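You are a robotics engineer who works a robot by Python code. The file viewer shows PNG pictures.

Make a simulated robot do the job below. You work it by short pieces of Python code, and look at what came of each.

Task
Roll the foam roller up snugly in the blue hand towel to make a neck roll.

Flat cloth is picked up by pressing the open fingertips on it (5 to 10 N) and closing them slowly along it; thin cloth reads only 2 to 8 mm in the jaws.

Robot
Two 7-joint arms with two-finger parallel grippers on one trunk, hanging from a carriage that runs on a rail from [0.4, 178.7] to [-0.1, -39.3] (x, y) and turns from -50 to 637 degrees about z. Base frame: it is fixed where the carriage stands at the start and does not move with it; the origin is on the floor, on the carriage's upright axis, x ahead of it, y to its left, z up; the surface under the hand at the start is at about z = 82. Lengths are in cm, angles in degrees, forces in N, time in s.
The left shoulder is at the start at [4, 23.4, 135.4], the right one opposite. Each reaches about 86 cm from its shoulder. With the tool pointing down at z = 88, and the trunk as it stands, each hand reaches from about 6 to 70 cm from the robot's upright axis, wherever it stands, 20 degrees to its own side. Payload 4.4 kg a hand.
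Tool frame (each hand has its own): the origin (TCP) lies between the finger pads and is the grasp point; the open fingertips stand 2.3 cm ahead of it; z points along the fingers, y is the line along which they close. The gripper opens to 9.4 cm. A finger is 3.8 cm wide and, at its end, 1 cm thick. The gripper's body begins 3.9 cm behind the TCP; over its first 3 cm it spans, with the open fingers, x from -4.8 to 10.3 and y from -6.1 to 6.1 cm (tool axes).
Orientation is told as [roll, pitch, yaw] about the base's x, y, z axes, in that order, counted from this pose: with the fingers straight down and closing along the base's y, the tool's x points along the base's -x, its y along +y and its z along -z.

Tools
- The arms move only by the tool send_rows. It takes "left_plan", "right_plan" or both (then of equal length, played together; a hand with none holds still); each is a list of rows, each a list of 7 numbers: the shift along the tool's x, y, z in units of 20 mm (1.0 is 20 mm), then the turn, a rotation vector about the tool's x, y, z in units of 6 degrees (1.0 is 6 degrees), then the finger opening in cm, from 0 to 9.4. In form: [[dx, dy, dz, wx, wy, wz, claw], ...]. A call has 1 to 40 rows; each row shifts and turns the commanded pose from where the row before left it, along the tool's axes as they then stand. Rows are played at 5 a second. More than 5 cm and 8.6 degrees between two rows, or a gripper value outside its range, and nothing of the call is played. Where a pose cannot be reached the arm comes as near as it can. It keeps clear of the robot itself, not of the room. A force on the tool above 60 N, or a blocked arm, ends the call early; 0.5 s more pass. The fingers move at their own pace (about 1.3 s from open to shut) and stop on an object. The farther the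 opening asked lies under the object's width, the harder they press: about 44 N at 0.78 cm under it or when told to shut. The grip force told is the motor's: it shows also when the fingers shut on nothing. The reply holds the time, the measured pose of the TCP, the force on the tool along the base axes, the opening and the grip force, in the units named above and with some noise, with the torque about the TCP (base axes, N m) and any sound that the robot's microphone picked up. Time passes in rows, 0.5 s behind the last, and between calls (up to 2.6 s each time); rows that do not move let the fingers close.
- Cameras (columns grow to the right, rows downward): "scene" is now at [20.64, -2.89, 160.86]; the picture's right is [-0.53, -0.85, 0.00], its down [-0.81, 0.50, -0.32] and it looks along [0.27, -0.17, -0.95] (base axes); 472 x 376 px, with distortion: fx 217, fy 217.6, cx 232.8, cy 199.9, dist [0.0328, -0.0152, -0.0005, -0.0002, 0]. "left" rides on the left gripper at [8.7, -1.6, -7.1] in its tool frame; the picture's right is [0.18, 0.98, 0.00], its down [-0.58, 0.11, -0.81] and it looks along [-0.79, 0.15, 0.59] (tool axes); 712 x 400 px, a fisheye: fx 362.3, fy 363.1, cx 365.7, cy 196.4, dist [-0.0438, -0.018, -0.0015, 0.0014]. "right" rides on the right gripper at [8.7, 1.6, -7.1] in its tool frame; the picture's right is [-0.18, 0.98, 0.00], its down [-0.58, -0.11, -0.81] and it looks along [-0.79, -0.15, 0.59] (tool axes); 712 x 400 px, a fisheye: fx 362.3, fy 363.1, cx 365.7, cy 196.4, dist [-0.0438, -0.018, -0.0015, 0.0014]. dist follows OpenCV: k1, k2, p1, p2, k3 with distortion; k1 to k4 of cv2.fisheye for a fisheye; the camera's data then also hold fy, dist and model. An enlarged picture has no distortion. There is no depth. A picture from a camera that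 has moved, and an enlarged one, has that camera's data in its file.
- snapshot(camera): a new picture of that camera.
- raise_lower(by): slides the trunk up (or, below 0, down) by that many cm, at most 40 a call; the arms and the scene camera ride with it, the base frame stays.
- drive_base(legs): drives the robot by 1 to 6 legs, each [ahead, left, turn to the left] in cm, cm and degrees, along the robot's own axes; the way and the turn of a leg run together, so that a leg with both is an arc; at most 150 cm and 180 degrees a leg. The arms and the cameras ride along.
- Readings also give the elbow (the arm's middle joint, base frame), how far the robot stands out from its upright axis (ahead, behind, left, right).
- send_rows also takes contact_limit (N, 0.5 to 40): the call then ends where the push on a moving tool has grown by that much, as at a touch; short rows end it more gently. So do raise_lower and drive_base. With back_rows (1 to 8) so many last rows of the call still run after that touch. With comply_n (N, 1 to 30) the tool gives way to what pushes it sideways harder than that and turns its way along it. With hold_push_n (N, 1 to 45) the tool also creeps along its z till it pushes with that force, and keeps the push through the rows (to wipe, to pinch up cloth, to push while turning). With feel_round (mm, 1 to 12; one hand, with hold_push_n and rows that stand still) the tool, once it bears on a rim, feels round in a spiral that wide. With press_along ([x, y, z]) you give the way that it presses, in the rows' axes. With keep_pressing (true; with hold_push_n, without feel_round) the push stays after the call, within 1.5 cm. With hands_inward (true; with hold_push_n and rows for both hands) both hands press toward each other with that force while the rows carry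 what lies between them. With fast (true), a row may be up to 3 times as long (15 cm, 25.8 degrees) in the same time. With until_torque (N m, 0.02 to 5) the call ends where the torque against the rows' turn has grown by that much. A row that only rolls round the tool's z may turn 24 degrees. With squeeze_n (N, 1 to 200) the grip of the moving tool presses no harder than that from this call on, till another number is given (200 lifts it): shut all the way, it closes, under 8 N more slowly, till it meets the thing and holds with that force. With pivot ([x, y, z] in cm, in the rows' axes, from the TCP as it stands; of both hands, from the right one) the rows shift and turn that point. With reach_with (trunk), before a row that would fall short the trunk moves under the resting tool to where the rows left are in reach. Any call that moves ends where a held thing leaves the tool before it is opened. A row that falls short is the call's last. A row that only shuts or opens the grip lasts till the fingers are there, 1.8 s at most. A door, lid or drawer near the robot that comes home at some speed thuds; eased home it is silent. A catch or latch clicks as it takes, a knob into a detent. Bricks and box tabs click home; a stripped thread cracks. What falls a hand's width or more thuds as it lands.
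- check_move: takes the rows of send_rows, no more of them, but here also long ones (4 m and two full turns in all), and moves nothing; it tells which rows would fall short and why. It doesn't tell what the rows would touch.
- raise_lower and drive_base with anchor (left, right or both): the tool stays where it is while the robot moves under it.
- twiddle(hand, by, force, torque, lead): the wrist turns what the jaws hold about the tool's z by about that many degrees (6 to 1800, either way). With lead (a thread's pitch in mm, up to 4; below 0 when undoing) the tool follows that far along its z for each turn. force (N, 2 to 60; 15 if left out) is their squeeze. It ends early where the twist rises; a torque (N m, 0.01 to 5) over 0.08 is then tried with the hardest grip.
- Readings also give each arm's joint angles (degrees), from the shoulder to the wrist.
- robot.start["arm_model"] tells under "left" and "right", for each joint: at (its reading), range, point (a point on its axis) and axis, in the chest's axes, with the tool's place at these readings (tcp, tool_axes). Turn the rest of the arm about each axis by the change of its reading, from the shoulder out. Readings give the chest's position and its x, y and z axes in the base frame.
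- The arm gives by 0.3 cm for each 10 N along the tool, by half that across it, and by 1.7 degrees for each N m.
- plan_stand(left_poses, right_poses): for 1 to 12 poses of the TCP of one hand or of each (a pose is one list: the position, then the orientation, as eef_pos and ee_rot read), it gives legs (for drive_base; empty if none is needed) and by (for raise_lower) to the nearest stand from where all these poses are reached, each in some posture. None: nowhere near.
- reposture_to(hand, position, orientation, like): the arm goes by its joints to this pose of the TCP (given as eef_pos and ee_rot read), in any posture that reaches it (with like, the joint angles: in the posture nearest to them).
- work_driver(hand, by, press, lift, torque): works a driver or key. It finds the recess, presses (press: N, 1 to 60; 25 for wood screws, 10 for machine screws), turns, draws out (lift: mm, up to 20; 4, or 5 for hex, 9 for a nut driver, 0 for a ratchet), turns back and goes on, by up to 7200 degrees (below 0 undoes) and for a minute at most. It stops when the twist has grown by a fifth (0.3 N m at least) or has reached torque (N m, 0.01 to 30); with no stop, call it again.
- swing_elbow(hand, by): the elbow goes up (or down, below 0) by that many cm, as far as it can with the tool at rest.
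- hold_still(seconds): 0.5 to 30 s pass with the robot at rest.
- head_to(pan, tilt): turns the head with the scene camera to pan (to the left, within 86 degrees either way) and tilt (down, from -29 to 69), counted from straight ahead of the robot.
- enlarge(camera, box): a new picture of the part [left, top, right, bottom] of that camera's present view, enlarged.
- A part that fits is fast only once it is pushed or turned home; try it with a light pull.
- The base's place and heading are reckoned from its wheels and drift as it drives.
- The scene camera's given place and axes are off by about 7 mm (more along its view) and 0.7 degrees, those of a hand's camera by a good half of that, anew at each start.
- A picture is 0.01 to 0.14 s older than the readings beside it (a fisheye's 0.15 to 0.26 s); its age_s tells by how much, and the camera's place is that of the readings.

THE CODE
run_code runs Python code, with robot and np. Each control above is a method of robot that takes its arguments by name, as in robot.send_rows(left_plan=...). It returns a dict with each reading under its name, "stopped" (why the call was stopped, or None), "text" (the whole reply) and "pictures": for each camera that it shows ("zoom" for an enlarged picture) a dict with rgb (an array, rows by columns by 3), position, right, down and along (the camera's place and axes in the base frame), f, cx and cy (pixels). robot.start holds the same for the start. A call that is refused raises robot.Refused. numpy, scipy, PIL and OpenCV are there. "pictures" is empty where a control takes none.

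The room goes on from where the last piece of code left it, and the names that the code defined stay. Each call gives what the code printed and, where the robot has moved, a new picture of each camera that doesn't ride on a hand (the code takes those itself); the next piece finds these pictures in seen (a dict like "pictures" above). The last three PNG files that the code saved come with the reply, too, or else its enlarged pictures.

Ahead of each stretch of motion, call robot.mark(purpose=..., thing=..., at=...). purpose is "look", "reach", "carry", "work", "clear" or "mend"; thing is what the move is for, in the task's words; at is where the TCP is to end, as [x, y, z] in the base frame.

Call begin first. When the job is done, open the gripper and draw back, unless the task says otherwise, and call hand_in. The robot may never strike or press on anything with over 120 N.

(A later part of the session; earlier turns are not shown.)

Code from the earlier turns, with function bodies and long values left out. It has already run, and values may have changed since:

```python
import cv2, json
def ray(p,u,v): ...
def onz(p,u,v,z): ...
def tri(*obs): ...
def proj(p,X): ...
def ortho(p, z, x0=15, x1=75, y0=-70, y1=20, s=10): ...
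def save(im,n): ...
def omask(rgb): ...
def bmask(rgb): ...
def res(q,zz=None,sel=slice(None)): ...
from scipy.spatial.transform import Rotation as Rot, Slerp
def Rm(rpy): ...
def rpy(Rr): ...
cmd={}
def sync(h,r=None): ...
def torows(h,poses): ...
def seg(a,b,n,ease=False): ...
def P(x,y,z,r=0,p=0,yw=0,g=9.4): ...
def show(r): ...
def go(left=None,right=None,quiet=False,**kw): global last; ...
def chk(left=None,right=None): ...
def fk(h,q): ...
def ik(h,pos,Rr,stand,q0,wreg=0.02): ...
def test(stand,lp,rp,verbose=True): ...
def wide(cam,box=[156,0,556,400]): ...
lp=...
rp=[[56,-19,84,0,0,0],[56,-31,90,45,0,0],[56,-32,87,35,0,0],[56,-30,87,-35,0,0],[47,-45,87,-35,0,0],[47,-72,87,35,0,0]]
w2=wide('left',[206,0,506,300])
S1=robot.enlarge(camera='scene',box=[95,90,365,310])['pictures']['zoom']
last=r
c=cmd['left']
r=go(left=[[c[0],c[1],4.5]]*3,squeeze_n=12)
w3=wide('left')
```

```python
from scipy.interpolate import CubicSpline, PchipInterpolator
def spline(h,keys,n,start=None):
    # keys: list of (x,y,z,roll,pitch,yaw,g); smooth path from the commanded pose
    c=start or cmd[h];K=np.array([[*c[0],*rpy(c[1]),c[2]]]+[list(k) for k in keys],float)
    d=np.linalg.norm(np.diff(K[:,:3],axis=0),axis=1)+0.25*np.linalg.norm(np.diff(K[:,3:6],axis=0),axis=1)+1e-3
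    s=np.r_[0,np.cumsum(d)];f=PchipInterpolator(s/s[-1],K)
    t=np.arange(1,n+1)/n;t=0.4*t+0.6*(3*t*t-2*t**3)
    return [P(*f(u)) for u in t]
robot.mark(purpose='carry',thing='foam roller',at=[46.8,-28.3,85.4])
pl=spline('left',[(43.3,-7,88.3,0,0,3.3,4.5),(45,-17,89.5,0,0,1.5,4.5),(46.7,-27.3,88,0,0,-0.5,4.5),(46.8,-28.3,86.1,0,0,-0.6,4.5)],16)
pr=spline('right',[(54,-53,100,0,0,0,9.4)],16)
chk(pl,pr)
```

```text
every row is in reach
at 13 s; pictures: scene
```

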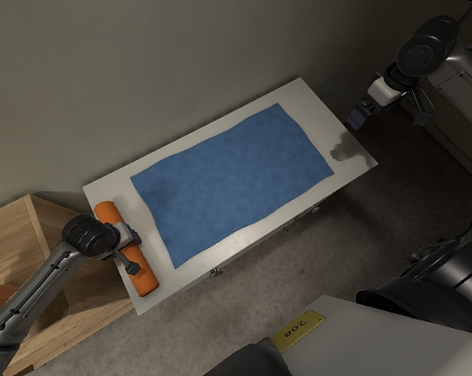

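```python
r=go(pl,pr)
r=go(left=seg(cmd['left'],P(46.8,-28.3,84.9,0,0,-0.6,4.5),6),contact_limit=2.5)
S2=robot.enlarge(camera='scene',box=[75,70,385,320])['pictures']['zoom']
save(ortho(S2,81.7,15,80,-95,10,9),'o0.png')
save(wide('left'),'w1.png') if False else None
save(robot.snapshot(camera='left')['pictures']['left']['rgb'],'l1.png')
```

```text
left [46.73, -28.18, 85.85] [0.2, 0.0, -0.7] F [0.9, -0.3, -0.8] T [-0.01, 0.02, -0.04] op 5.75 11.6 J [54.9, 11.2, -78.9, 88.2, 55.5, -91.9, 72.1] el [34.73, 2.05, 102.9]
right [54.17, -53.19, 100.0] [-0.2, 0.2, -0.4] F [-0.4, -0.6, -0.1] T [0.01, -0.02, 0.0] op 9.4 0.1 J [-65.1, 142.9, 38.3, 97.8, 108.7, -53.8, 45.8] el [33.35, -70.03, 134.73]
stopped None base [0.02, -25.45, 0.3] chest [0.1, -25.65, 123.74] t 16.7
["left joints allow a turn about the tool's z of: [250.0, -130.0]", "right joints allow a turn about the tool's z of: [130.0, -210.0]"]
left [46.79, -28.21, 85.58] [0.1, 0.0, -0.7] F [0.2, 1.5, 1.5] T [0.01, 0.0, -0.02] op 5.75 10.9 J [54.7, 11.1, -79.0, 87.9, 55.3, -91.6, 71.8] el [34.72, 1.83, 102.69]
right [54.17, -53.21, 100.01] [-0.1, 0.2, -0.4] F [0.2, -0.1, 0.4] T [-0.03, -0.03, -0.04] op 9.4 0.1 J [-65.1, 142.8, 38.3, 97.9, 108.7, -53.7, 45.8] el [33.35, -70.03, 134.73]
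stopped stopped in row 4 (left hand): the force on the tool changed by as much as was asked; the commanded pose now lies on the row's line, as far along as the tool got base [0.02, -25.45, 0.3] chest [0.11, -25.66, 123.74] t 18.0
["left joints allow a turn about the tool's z of: [250.0, -130.0]", "stopped in row 4 (left hand): the force on the tool changed by as much as was asked; the commanded pose now lies on the row's line, as far along as the tool got"]
at 18 s; pictures: scene, o0.png, l1.png
```

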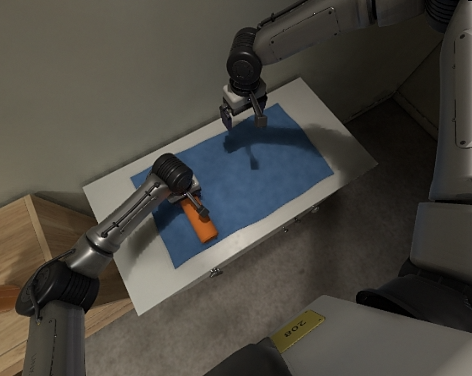

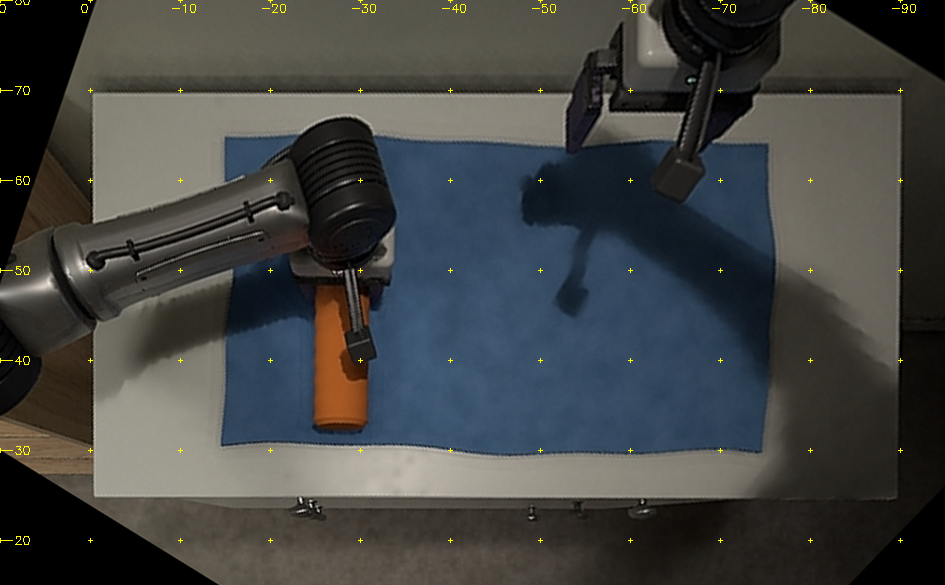

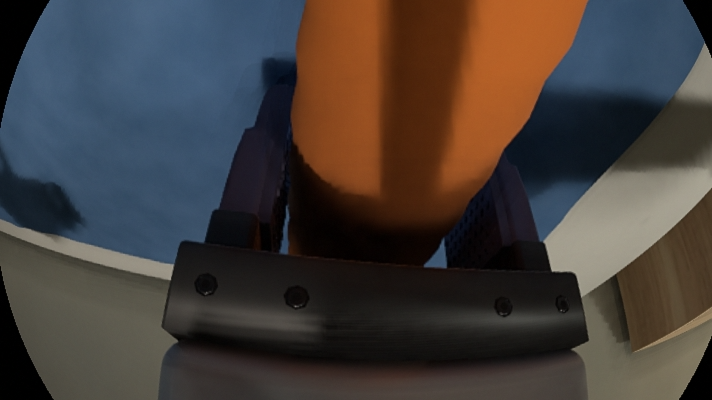

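```python
pr=spline('right',[(56,-28,94,0,0,0,5),(56,-19,88,0,0,0,5),(56,-19,84,0,0,0,5)],20)
chk(right=spline('right',[(56,-43,94,0,0,0,5)],5))
pl=spline('left',[(46.8,-28.2,91.5,0,0,0,8),(38,-19,90,0,0,0,5),(38,-19,84,0,0,0,5)],20)
chk(pl,pr)
st=(-25.6,0.3,123.75)
q=np.array(last['right_joint angles'])
for p in pr[::3]:
    q,e,pts,mg=ik('right',p[0],p[1],st,q);print(p[0].round(0),round(e,2),q.round(0),pts[3].round(0))
for q0 in ([44,-5,-46,63,28,-98,43],[70,10,-100,66,60,-100,60],[100,20,-130,60,90,-80,70]):
    for p in ([56,-19,84,0,0,0],[56,-19,94,0,0,0],[56,-40,94,0,0,0]):
        q,e,pts,mg=ik('right',p[:3],Rm(p[3:]),st,np.array(q0));print(p,round(e,2),q.round(0),pts[3].round(0))
```

```text
right hand would fall short: row 2, 3, 4, 5 (row 2: joint 1, 2 at its end (1 is at the shoulder); short by 1.8 cm and 0.0 degrees; another posture of the arm reaches the last pose; with reach_with the robot looks for a place from which the rows are in reach)
right hand would fall short: row 3, 4, 5, 6, 7, 8, 9, 10, 11, 12, 13, 14, 15, 16, 17, 18, 19, 20 (row 3: joint 1, 2 at its end (1 is at the shoulder); short by 0.6 cm and 0.0 degrees; another posture of the arm reaches the last pose; with reach_with the robot looks for a place from which the rows are in reach)
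[ 54. -52. 100.] 0.0 [-64. 144.  38.  98. 109. -53.  47.] [ 34. -69. 135.]
[ 55. -47. 100.] 1.49 [-66. 147.  42. 100. 108. -53.  52.] [ 35. -68. 135.]
[ 55. -40.  98.] 6.45 [-66. 147.  45. 104. 104. -51.  60.] [ 35. -67. 135.]
[ 56. -33.  96.] 12.53 [-66. 147.  47. 109. 101. -48.  66.] [ 35. -67. 135.]
[ 56. -26.  93.] 18.91 [-66. 147.  48. 113.  98. -45.  71.] [ 35. -67. 135.]
[ 56. -19.  89.] 25.34 [-66. 147.  48. 115.  95. -41.  75.] [ 35. -67. 135.]
[ 56. -19.  85.] 27.86 [-66. 147.  45. 116.  93. -37.  75.] [ 35. -67. 135.]
[56, -19, 84, 0, 0, 0] 0.0 [ 49.  -6. -55.  58.  35. -93.  49.] [ 33. -42. 101.]
[56, -19, 94, 0, 0, 0] 0.0 [ 61.  -0. -65.  68.  54. -99.  60.] [ 37. -46. 107.]
[56, -40, 94, 0, 0, 0] 0.0 [ 58.  28. -63.  89.  61. -99.  52.] [ 34. -64. 107.]
[56, -19, 84, 0, 0, 0] 0.0 [ 64.  -1. -87.  58.  66. -79.  60.] [ 38. -45. 108.]
[56, -19, 94, 0, 0, 0] 0.0 [ 71.   2. -83.  68.  70. -89.  65.] [ 40. -47. 112.]
[56, -40, 94, 0, 0, 0] 0.0 [ 71.  31. -83.  89.  74. -87.  57.] [ 36. -66. 113.]
[56, -19, 84, 0, 0, 0] 0.0 [  78.   -4. -116.   58.   94.  -63.   63.] [ 40. -44. 115.]
[56, -19, 94, 0, 0, 0] 0.0 [  89.   -0. -114.   68.   99.  -68.   67.] [ 42. -46. 122.]
[56, -40, 94, 0, 0, 0] 0.0 [  94.   27. -119.   89.   95.  -63.   60.] [ 39. -64. 125.]
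at 18 s; pictures: scene
```

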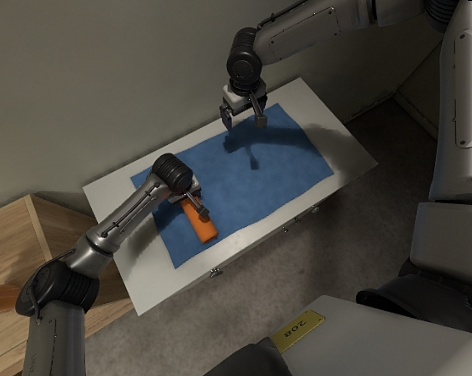

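```python
def wfk(h,q,st):
    y0,hd,zc=st;C=Rot.from_euler('z',hd,degrees=True).as_matrix();o=np.array([0,y0,zc])
    p,Q,pts=fk(h,q);return C@p+o,C@Q,(C@pts.T).T+o
q0=np.array(last['right_joint angles'])
for tgt in ([56,-40,98,0,0,0],[56,-22,96,0,0,0]):
    q1,e,pts,mg=ik('right',tgt[:3],Rm(tgt[3:]),st,np.array([62,5,-70,68,55,-95,58]))
    print(tgt,q1.round(0),e)
    for t in np.linspace(0,1,11):
        p,Q,pts=wfk('right',q0*(1-t)+q1*t,st);print(round(t,1),p.round(0),rpy(Q).round(0),'el',pts[3].round(0),'wr',pts[5].round(0))
```

```text
[56, -40, 98, 0, 0, 0] [ 67.  31. -72.  91.  71. -96.  57.] 0.00043764717926388097
0.0 [ 54. -53. 100.] [-0.  0. -0.] el [ 33. -70. 135.] wr [ 54. -53. 116.]
0.1 [ 54. -67. 105.] [ -6.  -5. -13.] el [ 26. -76. 138.] wr [ 53. -65. 121.]
0.2 [ 49. -78. 108.] [ -7.  -8. -26.] el [ 19. -81. 137.] wr [ 48. -75. 124.]
0.3 [ 44. -85. 106.] [ -5.  -7. -37.] el [ 13. -84. 134.] wr [ 43. -83. 122.]
0.4 [ 40. -87. 102.] [ -1.  -3. -44.] el [  8. -86. 128.] wr [ 40. -87. 118.]
0.5 [ 39. -85.  96.] [  2.   3. -46.] el [  7. -86. 121.] wr [ 39. -86. 112.]
0.6 [ 41. -79.  91.] [  6.   9. -43.] el [ 10. -85. 114.] wr [ 41. -82. 107.]
0.7 [ 45. -70.  88.] [  9.  12. -35.] el [ 15. -82. 109.] wr [ 46. -74. 104.]
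0.8 [ 49. -60.  89.] [ 10.  12. -24.] el [ 22. -77. 107.] wr [ 51. -64. 105.]
0.9 [ 53. -49.  93.] [  7.   7. -12.] el [ 29. -72. 108.] wr [ 55. -52. 108.]
1.0 [ 56. -40.  98.] [ 0. -0. -0.] el [ 36. -65. 112.] wr [ 56. -40. 114.]
[56, -22, 96, 0, 0, 0] [ 67.   6. -74.  74.  65. -96.  64.] 0.0002753285675613386
0.0 [ 54. -53. 100.] [-0.  0. -0.] el [ 33. -70. 135.] wr [ 54. -53. 116.]
0.1 [ 54. -69. 105.] [ -5.  -6. -17.] el [ 25. -77. 137.] wr [ 52. -67. 121.]
0.2 [ 48. -82. 106.] [ -4.  -9. -33.] el [ 17. -82. 135.] wr [ 47. -80. 122.]
0.3 [ 42. -89. 102.] [ -1.  -6. -47.] el [ 11. -86. 130.] wr [ 41. -87. 118.]
0.4 [ 38. -89.  95.] [  2.   1. -55.] el [  7. -86. 122.] wr [ 38. -90. 111.]
0.5 [ 38. -84.  87.] [  5.  10. -56.] el [  8. -85. 113.] wr [ 38. -87. 103.]
0.6 [ 42. -74.  81.] [  8.  18. -51.] el [ 12. -81. 105.] wr [ 43. -79.  96.]
0.7 [ 47. -61.  79.] [ 11.  22. -40.] el [ 19. -75. 101.] wr [ 50. -67.  94.]
0.8 [ 52. -47.  82.] [ 12.  20. -26.] el [ 27. -68. 100.] wr [ 56. -52.  97.]
0.9 [ 55. -33.  88.] [  9.  12. -13.] el [ 34. -59. 104.] wr [ 58. -37. 104.]
1.0 [ 56. -22.  96.] [ 0. -0.  0.] el [ 39. -50. 110.] wr [ 56. -22. 112.]
at 18 s; pictures: none, as the robot has not moved
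```

```python
robot.mark(purpose='reach',thing='left edge of the blue hand towel',at=[56,-19,84])
done=False
for tgt in ([54,-44,102],[50,-54,102],[46,-62,102]):
    q1,e,pts,mg=ik('right',tgt,Rm([0,0,0]),st,np.array([55,40,-58,95,65,-98,50]))
    print(tgt,q1.round(0),round(e,2))
    try:
        r=robot.reposture_to(hand='right',position=tgt,orientation=[0,0,0],like=[float(x) for x in q1]);last=r;show(r);sync('right');done=True;break
    except robot.Refused as ex: print('refused',ex)
```

```text
[54, -44, 102] [ 72.  38. -73.  99.  77. -97.  58.] 0.0
left [46.79, -28.24, 85.58] [0.1, 0.0, -0.7] F [2.2, 0.7, 1.7] T [0.04, -0.02, 0.03] op 5.75 11.5 J [54.7, 11.1, -79.2, 87.7, 55.3, -91.3, 71.8] el [34.59, 1.86, 103.08]
right [54.01, -44.02, 101.91] [0.0, 0.2, -0.1] F [0.4, 0.1, 0.6] T [0.02, 0.0, -0.01] op 9.4 0.1 J [70.1, 37.6, -71.1, 98.3, 75.5, -98.5, 57.4] el [34.16, -69.54, 114.37]
stopped None base [0.02, -25.45, 0.3] chest [0.05, -25.81, 124.03] t 23.6
at 24 s; pictures: scene
```

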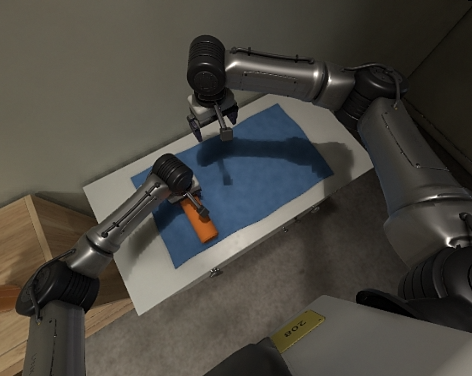

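```python
c=cmd['left']
pl=[[c[0],c[1],7.8]]*2
pl+=spline('left',[(45.5,-28.1,89,0,0,-0.6,7.8),(42.5,-27.3,91.8,0,0,-0.6,7.8),(39,-21.5,91.5,0,0,-0.6,6),(38,-18.8,87.5,0,0,-0.6,5)],14,start=pl[-1])
pr=spline('right',[(56,-33,96,0,0,-0.3,7),(56.3,-22,92.3,0,0,-0.6,5.5),(56.3,-18.9,87.5,0,0,-0.6,5)],16)
for a,b in zip(pl,pr): print(a[0].round(1),round(a[2],1),b[0].round(1),round(b[2],1))
chk(pl,pr)
```

```text
[ 46.8 -28.2  85.6] 7.8 [ 54.2 -43.2 101.4] 9.2
[ 46.8 -28.2  85.6] 7.8 [ 54.5 -42.1 100.7] 8.9
[ 46.6 -28.2  86.3] 7.8 [ 54.8 -40.7  99.9] 8.6
[ 46.3 -28.2  87.3] 7.8 [ 55.2 -39.1  98.9] 8.2
[ 45.8 -28.1  88.5] 7.8 [ 55.5 -37.2  98. ] 7.8
[ 45.  -28.   89.7] 7.8 [ 55.8 -35.2  97. ] 7.4
[ 43.7 -27.7  91.1] 7.8 [ 56.  -33.1  96. ] 7.0
[ 42.4 -27.3  91.8] 7.8 [ 56.1 -30.8  95.2] 6.7
[ 41.3 -26.1  91.8] 7.5 [ 56.2 -28.3  94.6] 6.3
[ 40.3 -24.4  91.7] 7.0 [ 56.2 -25.8  94. ] 6.0
[ 39.5 -22.6  91.6] 6.4 [ 56.3 -23.7  93.2] 5.7
[ 38.9 -21.3  91.4] 5.9 [ 56.3 -22.1  92.4] 5.5
[ 38.5 -20.3  90.7] 5.6 [ 56.3 -20.9  91.2] 5.3
[ 38.2 -19.6  89.5] 5.3 [ 56.3 -20.   89.8] 5.2
[ 38.1 -19.1  88.3] 5.1 [ 56.3 -19.3  88.5] 5.1
[ 38.  -18.8  87.5] 5.0 [ 56.3 -18.9  87.5] 5.0
right hand would fall short: row 6, 7, 8 (row 6: the arm would meet the other arm; short by 0.8 cm and 0.0 degrees; the last pose is in reach with the trunk moved by -15.0 cm; with reach_with the robot looks for a place from which the rows are in reach)
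at 24 s; pictures: scene
```

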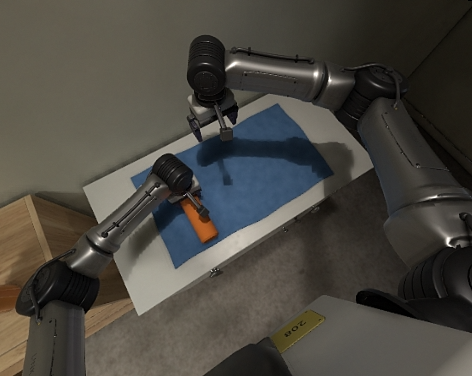

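```python
pl=[[c[0],c[1],7.8]]*2
pl+=spline('left',[(45,-28.1,89,0,0,-0.6,7.8),(41.5,-27.3,91.8,0,0,-0.6,7.8),(38.3,-21.5,91.5,0,0,-0.6,6),(37.7,-18.8,87.5,0,0,-0.6,5)],16,start=pl[-1])
pr=[cmd['right']]*4+spline('right',[(56.3,-34,96,0,0,-0.3,7),(56.5,-22,92.3,0,0,-0.6,5.5),(56.5,-18.9,87.5,0,0,-0.6,5)],14)
t=robot.check_move(left_plan=torows('left',pl),right_plan=torows('right',pr))['text'];print(t)
if t.startswith('every row'):
    r=go(pl,pr)
    wl=wide('left',[156,0,556,300]);wr=wide('right',[156,0,556,300])
    save(wl['rgb'],'wl.png');save(wr['rgb'],'wr.png')
```

```text
every row is in reach
left [37.72, -18.82, 87.32] [-0.1, 0.2, -0.6] F [-0.1, -0.2, 0.0] T [0.04, 0.04, -0.03] op 5.17 0.1 J [49.5, 28.6, -78.9, 115.6, 54.4, -95.9, 80.7] el [30.39, 13.12, 101.65]
right [56.45, -18.75, 87.71] [-0.1, -0.2, -0.2] F [0.1, -0.3, 0.7] T [0.03, 0.03, 0.02] op 4.94 0.1 J [64.3, -0.8, -80.9, 60.2, 63.0, -85.1, 60.6] el [38.11, -45.29, 107.85]
stopped None base [0.02, -25.45, 0.3] chest [0.01, -25.63, 123.8] t 28.7
["left joints allow a turn about the tool's z of: [270.0, -110.0]", "right joints allow a turn about the tool's z of: [140.0, -230.0]"]
at 29 s; pictures: scene, wl.png, wr.png
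```

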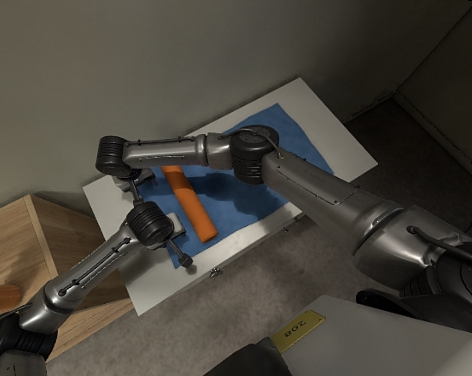

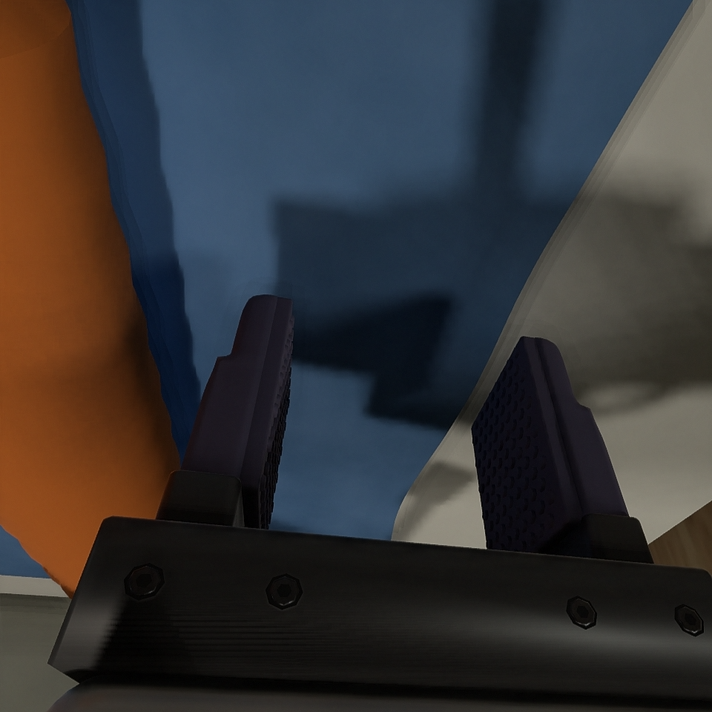

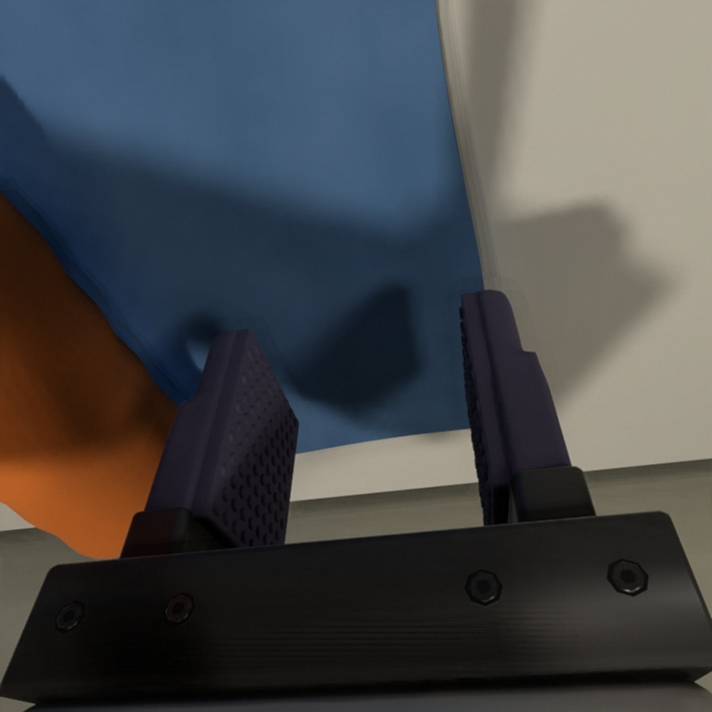

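```python
for nm,w in (('l',wl),('r',wr)):
    m=bmask(w['rgb'])
    for v in (20,100,180,240,280,330):
        u=np.where(m[v])[0]
        # last blue run
        print(nm,v,u.max(),onz(w,u.max(),v,81.9).round(2))
# fingertip check: predicted vs seen inner tip corner
for nm,w,h in (('l',wl,'left'),('r',wr,'right')):
    p=np.array(last[h+'_eef_pos']);Q=Rm(last[h+'_ee_rot']);g=last[h+'_opening']
    print(nm,[proj(w,p+Q@np.array([1.9,s*g/2,2.3]))[0].round(0) for s in (-1,1)])
```

```text
l 20 679 [ 30.64 -14.14  81.9 ]
l 100 631 [ 32.03 -14.29  81.9 ]
l 180 584 [ 33.76 -14.45  81.9 ]
l 240 548 [ 35.39 -14.63  81.9 ]
l 280 525 [ 36.67 -14.73  81.9 ]
l 330 501 [ 38.55 -14.74  81.9 ]
r 20 436 [ 50.67 -16.65  81.9 ]
r 100 448 [ 52.11 -16.52  81.9 ]
r 180 463 [ 53.94 -16.27  81.9 ]
r 240 475 [ 55.66 -16.02  81.9 ]
r 280 482 [ 57.02 -15.85  81.9 ]
r 330 461 [ 58.86 -16.58  81.9 ]
l [array([284., 284.]), array([504., 318.])]
r [array([271., 316.]), array([479., 283.])]
at 29 s; pictures: none, as the robot has not moved
```

```python
def tip(x,y,z,roll,g,yaw=-0.6):
    Q=Rm([roll,0,yaw]);return [np.array([x,y,z])-2.3*Q[:,2],Q,g]
def flap(x,dy,tilt=55):
    ks=[(-21.0,81.9,0),(-22.0,84.6,0),(-25.6,87.9,10),(-30.6,89.2,30),(-34.3,88.9,tilt-5),(-35.6,88.0,tilt)]
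    return [tip(x,y+dy,z,a,0) for y,z,a in ks]
for tl in (55,45):
    chk(flap(37.7,0.2,tl),flap(56.5,-0.25,tl))
```

```text
left hand would fall short: row 6 (row 6: joint 2, 6 at its end (1 is at the shoulder); short by 1.3 cm and 4.0 degrees; no clear posture reaches the last pose from here; with reach_with the robot looks for a place from which the rows are in reach)
every row is in reach
at 29 s; pictures: scene
```

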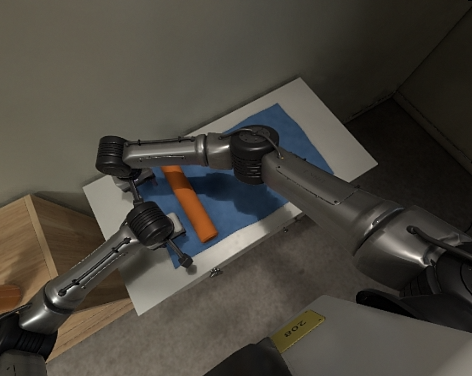

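```python
robot.mark(purpose='reach',thing='left edge of the blue hand towel',at=[37.7,-18.7,84.1])
r=go(seg(cmd['left'],P(37.7,-18.65,84.9,0,0,-0.6,5),4),seg(cmd['right'],P(56.5,-19.2,84.9,0,0,-0.6,5),4),contact_limit=5)
r=go([cmd['left']]*6,[cmd['right']]*6,hold_push_n=7)
wl=wide('left',[156,0,556,300]);wr=wide('right',[156,0,556,300])
save(wl['rgb'],'wl.png');save(wr['rgb'],'wr.png')
```

```text
left [37.62, -18.72, 84.84] [-0.1, 0.2, -0.7] F [0.1, -1.1, 2.3] T [-0.03, -0.05, 0.03] op 4.89 0.8 J [47.6, 28.6, -80.1, 113.0, 51.9, -93.1, 79.1] el [29.6, 12.91, 101.13]
right [56.57, -19.15, 85.1] [-0.2, -0.2, -0.2] F [0.5, -0.3, 0.0] T [0.01, 0.01, 0.02] op 4.94 0.0 J [62.4, -1.4, -81.5, 57.1, 61.7, -82.4, 58.8] el [36.97, -44.92, 107.01]
stopped None base [0.02, -25.45, 0.3] chest [0.02, -25.64, 123.8] t 30.4
["left joints allow a turn about the tool's z of: [280.0, -120.0]", "right joints allow a turn about the tool's z of: [120.0, -230.0]"]
left [37.79, -18.83, 84.54] [-0.1, 0.2, -0.7] F [-0.4, -0.1, 5.7] T [0.0, 0.01, 0.02] op 4.95 0.9 J [47.5, 28.5, -80.1, 112.8, 51.7, -93.0, 79.0] el [29.71, 13.1, 101.18]
right [56.63, -19.12, 84.72] [-0.1, -0.2, -0.2] F [-1.3, -0.5, 6.6] T [-0.02, 0.03, 0.03] op 4.94 0.0 J [62.1, -1.7, -81.4, 56.4, 61.5, -82.0, 58.4] el [37.46, -44.62, 106.73]
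stopped None base [0.02, -25.45, 0.3] chest [0.05, -25.64, 123.8] t 31.8
["left joints allow a turn about the tool's z of: [280.0, -120.0]", "right joints allow a turn about the tool's z of: [120.0, -230.0]"]
at 32 s; pictures: scene, wl.png, wr.png
```

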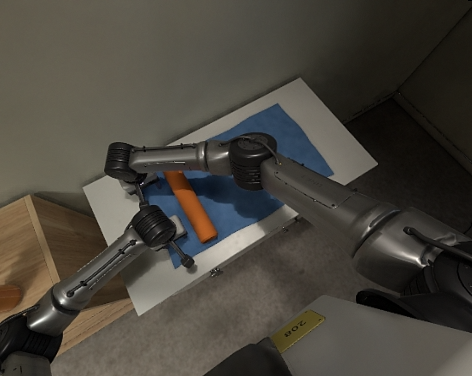

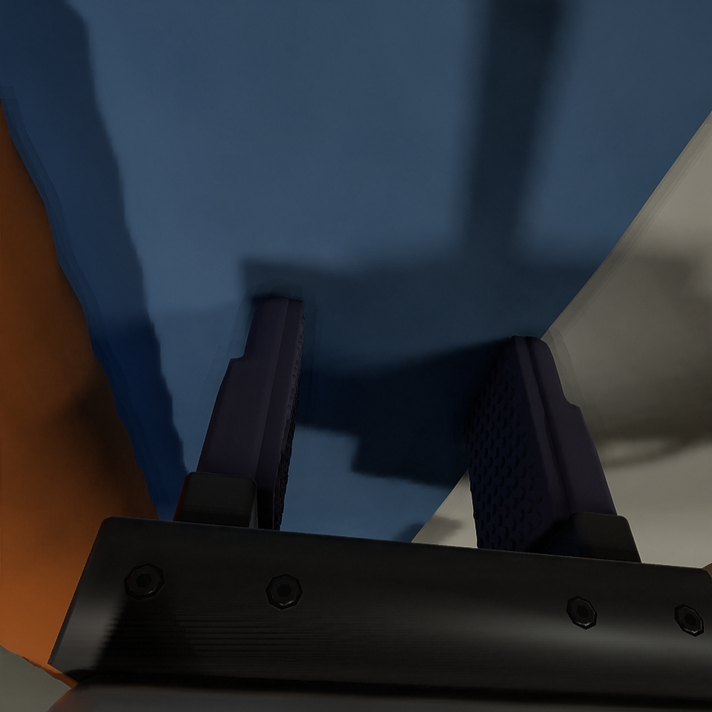

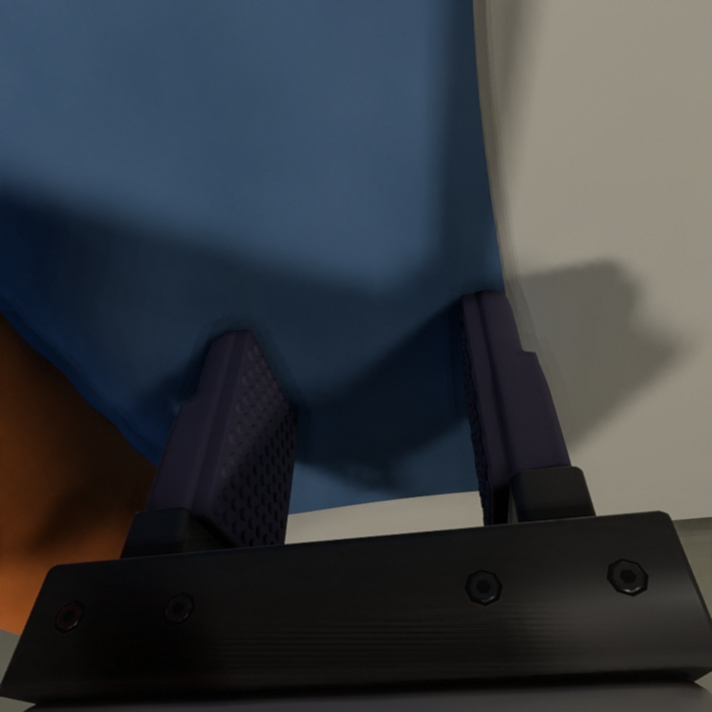

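```python
def closing(h,n=10,shift=-2.1):
    c=cmd[h];return [[c[0]+np.array([0,shift*(i+1)/n,0]),c[1],max(0,5-0.5*(i+1))] for i in range(n)]
a=closing('left');b=closing('right')
r=go(a+[a[-1]]*2,b+[b[-1]]*2,hold_push_n=7,squeeze_n=25)
wl=wide('left',[156,0,556,300]);wr=wide('right',[156,0,556,300])
save(wl['rgb'],'wl.png');save(wr['rgb'],'wr.png')
```

```text
left [37.89, -20.55, 84.68] [0.0, 0.3, -0.3] F [0.6, 0.7, 7.6] T [-0.01, -0.04, 0.0] op 0.54 25.1 J [47.5, 25.4, -80.2, 111.0, 51.3, -93.9, 80.2] el [30.07, 11.11, 100.59]
right [56.67, -21.04, 84.68] [0.5, -0.4, -0.2] F [-1.3, 1.6, 7.0] T [0.01, 0.0, -0.05] op 0.48 25.6 J [61.6, 1.8, -81.0, 60.5, 61.2, -82.1, 58.8] el [37.2, -47.04, 106.39]
stopped None base [0.02, -25.45, 0.3] chest [0.03, -25.78, 123.8] t 34.4
["left joints allow a turn about the tool's z of: [280.0, -120.0]", "right joints allow a turn about the tool's z of: [140.0, -230.0]"]
at 34 s; pictures: scene, wl.png, wr.png
```

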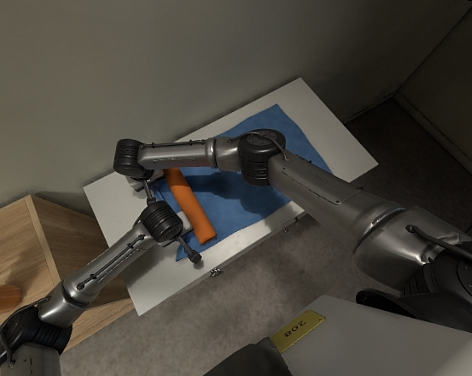

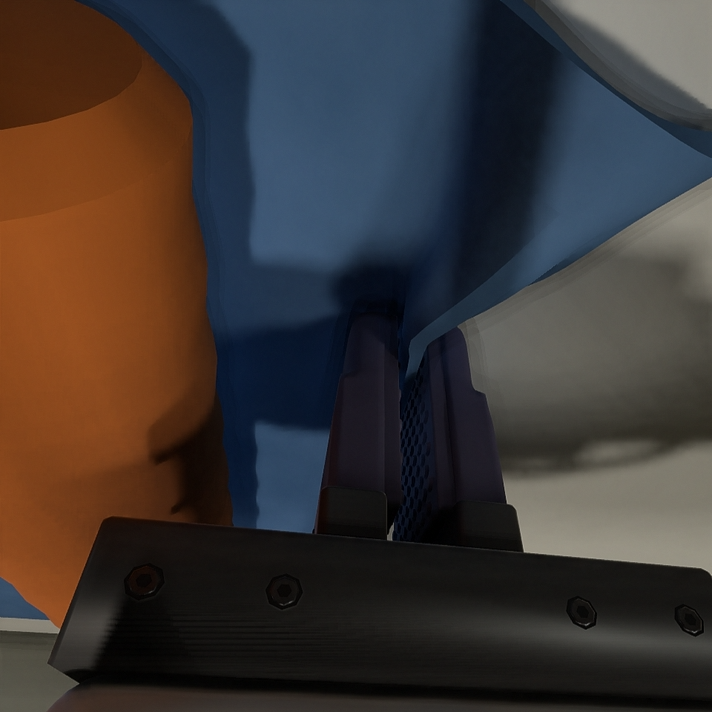

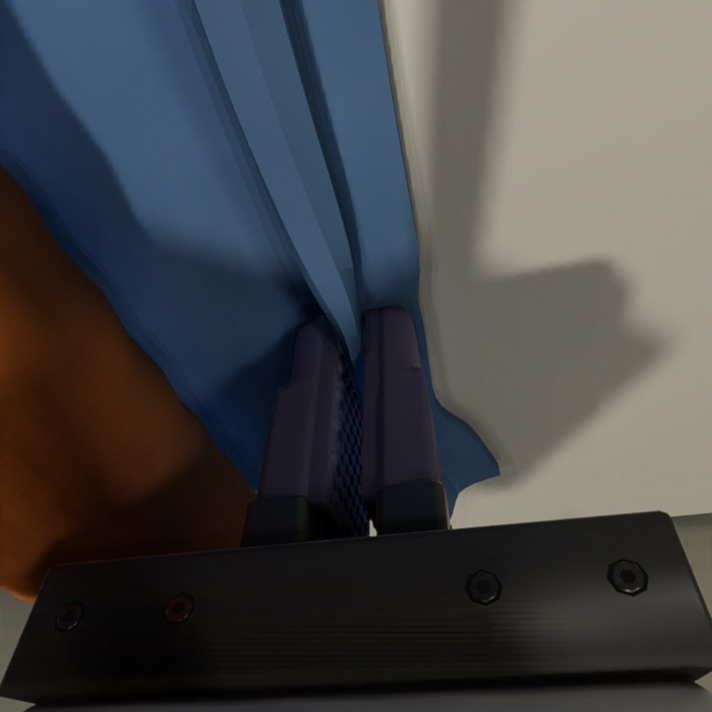

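```python
def tippath(h,x,keys,n,dy=0,yaw=-0.6):
    c=cmd[h];t0=c[0]+2.3*c[1][:,2];e0=rpy(c[1])
    K=np.array([[*t0,*e0,c[2]]]+[[x,y+dy,z,a,0,yaw,g] for y,z,a,g in keys],float)
    d=np.linalg.norm(np.diff(K[:,:3],axis=0),axis=1)+0.08*np.abs(np.diff(K[:,3]))+0.5*np.abs(np.diff(K[:,6]))+1e-3
    s=np.r_[0,np.cumsum(d)];f=PchipInterpolator(s/s[-1],K)
    t=np.arange(1,n+1)/n;t=0.5*t+0.5*(3*t*t-2*t**3);out=[]
    for u in t:
        k=f(u);Q=Rm(k[3:6]);out.append([k[:3]-2.3*Q[:,2],Q,k[6]])
    return out
def look(box=[95,110,275,290]):
    global wl,wr,sc
    wl=wide('left',[106,0,606,300]);wr=wide('right',[106,0,606,300])
    sc=robot.enlarge(camera='scene',box=box)['pictures']['zoom']
    save(wl['rgb'],'wl.png');save(wr['rgb'],'wr.png');save(cv2.resize(sc['rgb'],None,fx=1.7,fy=1.7,interpolation=cv2.INTER_CUBIC),'sc.png')
robot.mark(purpose='work',thing='fold the edge of the towel over the foam roller',at=[37.8,-35.5,90.2])
ks=[(-21.4,84.8,0,0),(-23.3,87.4,3,0),(-26.3,89.1,10,0),(-30.6,89.7,27,0)]
pl=tippath('left',37.8,ks,16,0.25);pr=tippath('right',56.7,ks,16,-0.25)
r=go(pl,pr);look()
```

```text
left [37.41, -31.54, 91.6] [27.2, -0.3, -0.9] F [2.6, 0.3, -0.5] T [-0.08, -0.03, -0.04] op 0.52 25.3 J [71.0, -2.5, -99.8, 93.0, 73.6, -109.5, 97.7] el [39.21, -6.53, 111.36]
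right [56.5, -32.1, 91.49] [26.4, 0.4, -0.5] F [-1.9, 0.0, -0.9] T [-0.08, 0.06, 0.01] op 0.48 25.2 J [55.7, 25.7, -65.1, 84.1, 75.6, -73.9, 49.6] el [33.62, -62.81, 105.46]
stopped None base [0.02, -25.45, 0.3] chest [-0.12, -25.74, 123.95] t 38.1
["left joints allow a turn about the tool's z of: [270.0, -70.0]", "right joints allow a turn about the tool's z of: [140.0, -220.0]"]
at 40 s; pictures: scene, wl.png, wr.png, sc.png
```

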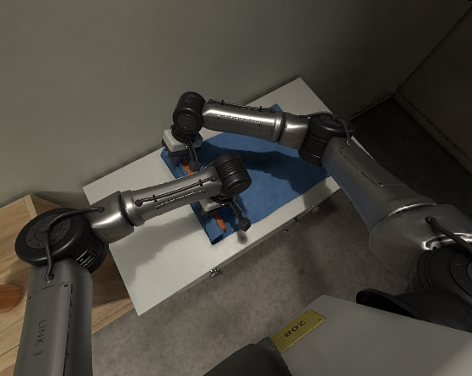

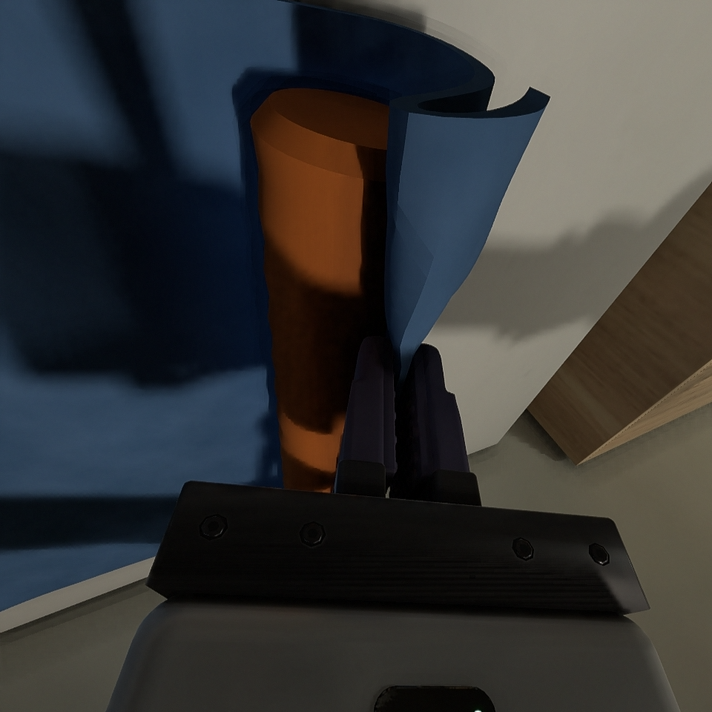

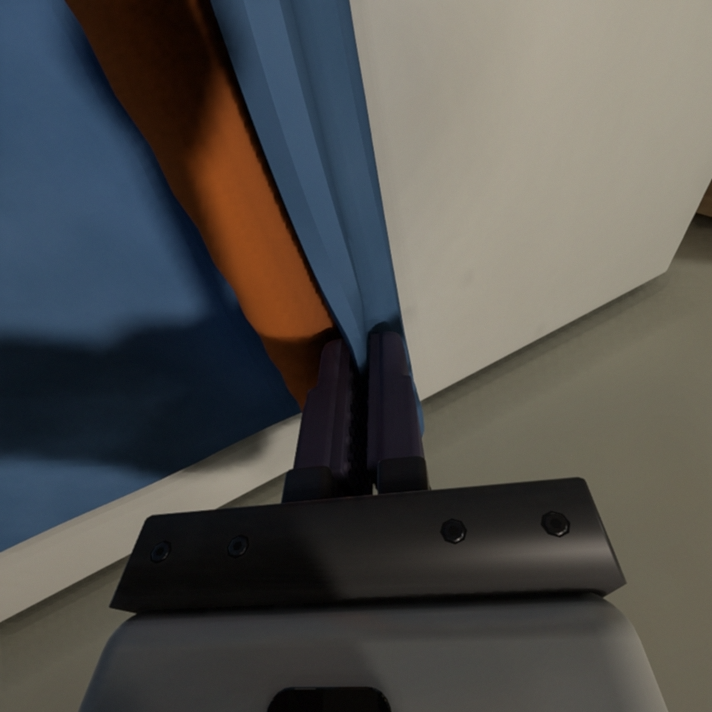

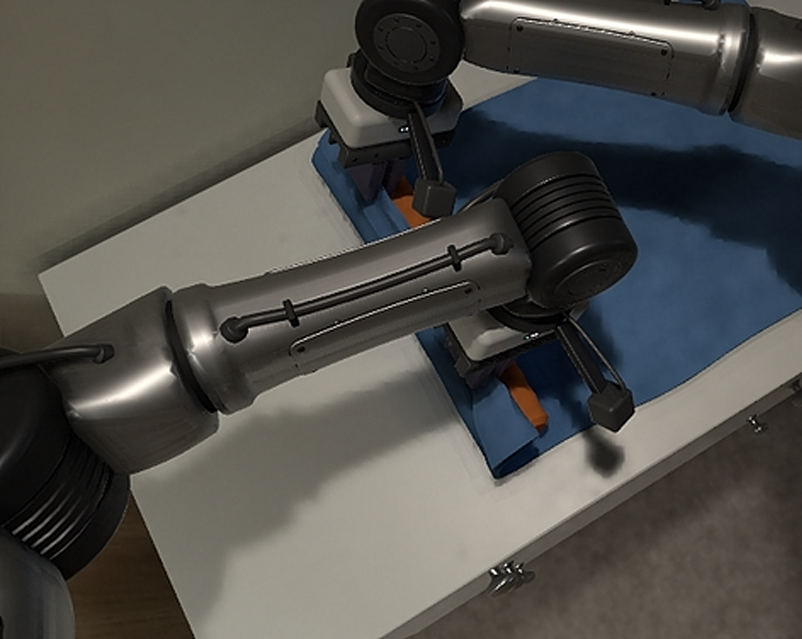

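```python
def tangent_y(p,u,v,side,zc,r):
    # y of an axis along x at height zc, whose radius-r outline is seen at (u,v); side=-1: right (-y) outline
    o,d=ray(p,u,v);n=np.array([-d[2],d[1]]);n/=np.linalg.norm(n)  # normal in (y,z), pointing +y
    y=o[1]+(-side*r-n[1]*(zc-o[2]))/n[0]
    t=((y-o[1])*d[1]+(zc-o[2])*d[2])/(d[1]**2+d[2]**2)
    return round(y,2),round(o[0]+t*d[0],1)
for v in (150,250,350,450):
    u=np.where(omask(wl['rgb'])[v,200:400])[0]
    if len(u): print('l',tangent_y(wl,u.min()+200,v,-1,85.25,2.9))
print('l',tangent_y(wl,253,150,-1,85.25,2.9),tangent_y(wl,283,460,-1,85.25,2.9))
print('r',tangent_y(wr,70,5,-1,85.25,2.9),tangent_y(wr,190,215,-1,85.25,2.9),tangent_y(wr,262,355,-1,85.25,2.9))
```

```text
l (np.float64(-30.44), np.float64(32.5))
l (np.float64(-30.28), np.float64(35.4))
l (np.float64(-30.58), np.float64(48.5))
l (np.float64(-30.56), np.float64(32.5)) (np.float64(-30.65), np.float64(49.8))
r (np.float64(-31.55), np.float64(46.9)) (np.float64(-31.61), np.float64(51.0)) (np.float64(-31.99), np.float64(56.3))
at 40 s; pictures: none, as the robot has not moved
```

```python
ks=[(-33.7,89.3,39,0),(-35.5,88.2,45,0)]
pl=tippath('left',37.9,ks,8,0.25);pr=tippath('right',56.7,ks,8,-0.25)
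t=robot.check_move(left_plan=torows('left',pl),right_plan=torows('right',pr))['text'];print(t)
if t.startswith('every row'):
    r=go(pl,pr);look()
```

```text
every row is in reach
left [37.62, -37.28, 89.63] [45.2, 0.1, -0.8] F [0.8, -0.7, 4.0] T [0.06, 0.0, 0.01] op 0.56 25.4 J [75.7, -21.9, -115.2, 67.8, 86.6, -112.0, 92.8] el [36.43, -18.81, 114.44]
right [56.46, -37.61, 89.61] [44.4, 0.3, -0.7] F [-1.4, -0.7, 1.3] T [-0.07, 0.0, 0.02] op 0.48 25.1 J [46.2, 32.6, -55.3, 82.3, 90.7, -65.2, 31.1] el [29.07, -67.17, 102.24]
stopped None base [0.02, -25.45, 0.3] chest [-0.14, -25.73, 123.76] t 43.4
["left joints allow a turn about the tool's z of: [260.0, -80.0]", "right joints allow a turn about the tool's z of: [140.0, -200.0]"]
at 43 s; pictures: scene, wl.png, wr.png, sc.png
```

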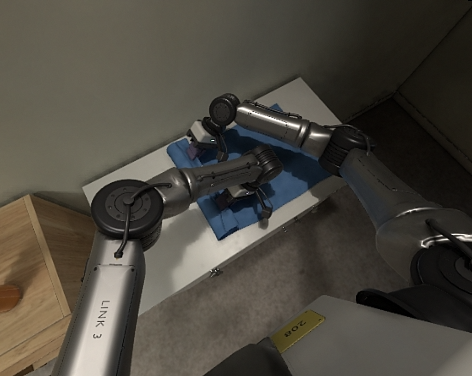

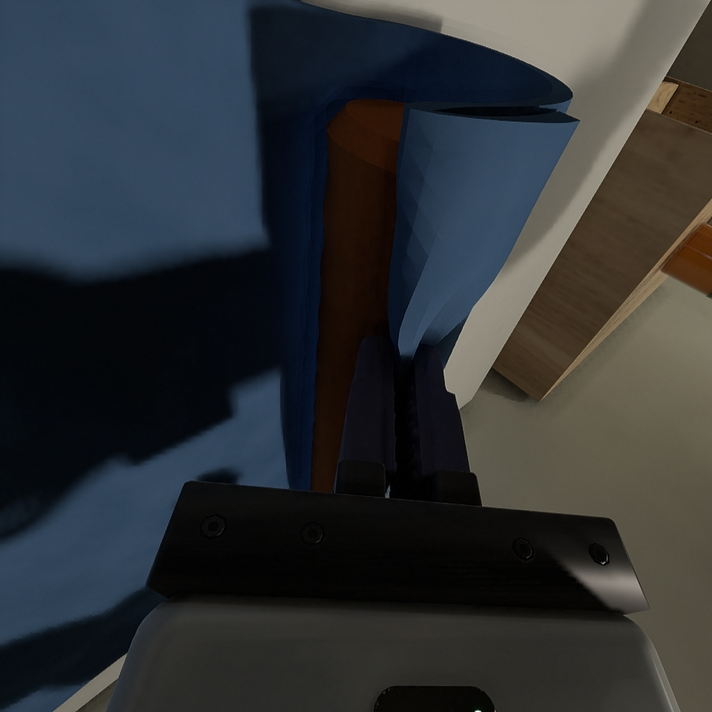

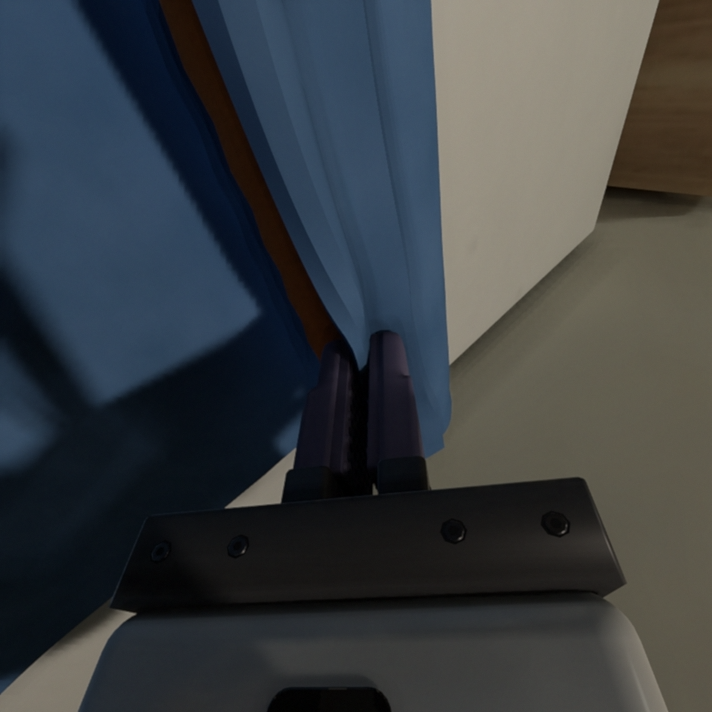

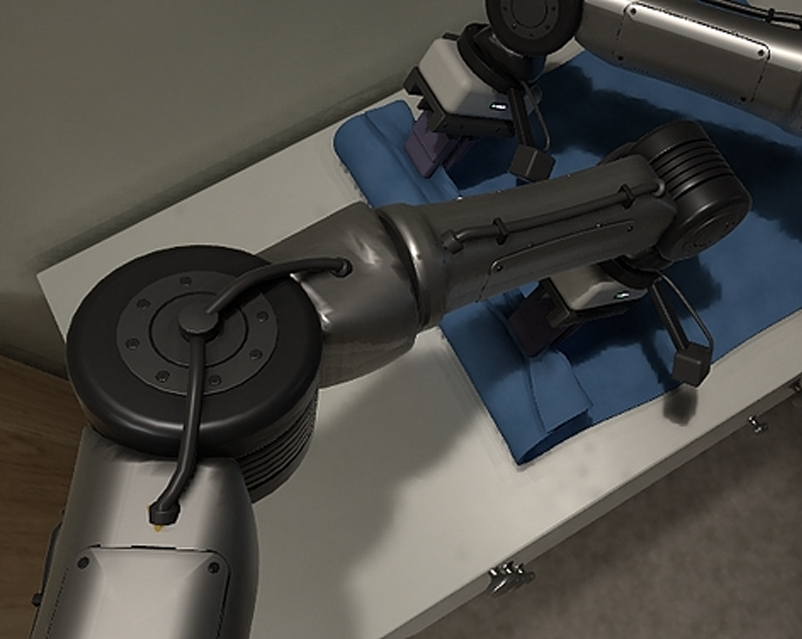

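```python
robot.mark(purpose='clear',thing='edge of the towel',at=[37.8,-38,91.5])
ks=[(-35.7,88.5,44,2.5),(-36.0,89.2,41,6.0),(-36.2,90.2,36,8.5)]
pl=tippath('left',37.8,ks,9,0.25);pr=tippath('right',56.6,ks,9,-0.25)
t=robot.check_move(left_plan=torows('left',pl),right_plan=torows('right',pr))['text'];print(t)
print([round(p[2],2) for p in pl])
if t.startswith('every row'):
    r=go(pl,pr);look()
```

```text
every row is in reach
[np.float64(0.79), np.float64(1.85), np.float64(3.06), np.float64(4.34), np.float64(5.55), np.float64(6.59), np.float64(7.44), np.float64(8.08), np.float64(8.5)]
left [37.56, -37.4, 91.79] [35.9, -0.4, -1.1] F [-0.3, -0.4, 0.8] T [-0.01, 0.02, -0.02] op 8.56 0.0 J [78.1, -17.4, -110.0, 76.4, 85.7, -107.4, 96.0] el [37.67, -16.06, 115.66]
right [56.41, -38.06, 91.82] [35.8, 0.3, -1.0] F [-0.2, -0.1, -0.1] T [0.03, 0.01, 0.02] op 8.48 0.0 J [51.3, 33.8, -59.7, 86.0, 85.2, -69.3, 39.7] el [30.58, -67.83, 104.9]
stopped None base [0.02, -25.45, 0.3] chest [0.0, -25.64, 123.94] t 45.8
["left joints allow a turn about the tool's z of: [260.0, -70.0]", "right joints allow a turn about the tool's z of: [130.0, -210.0]"]
at 46 s; pictures: scene, wl.png, wr.png, sc.png
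```

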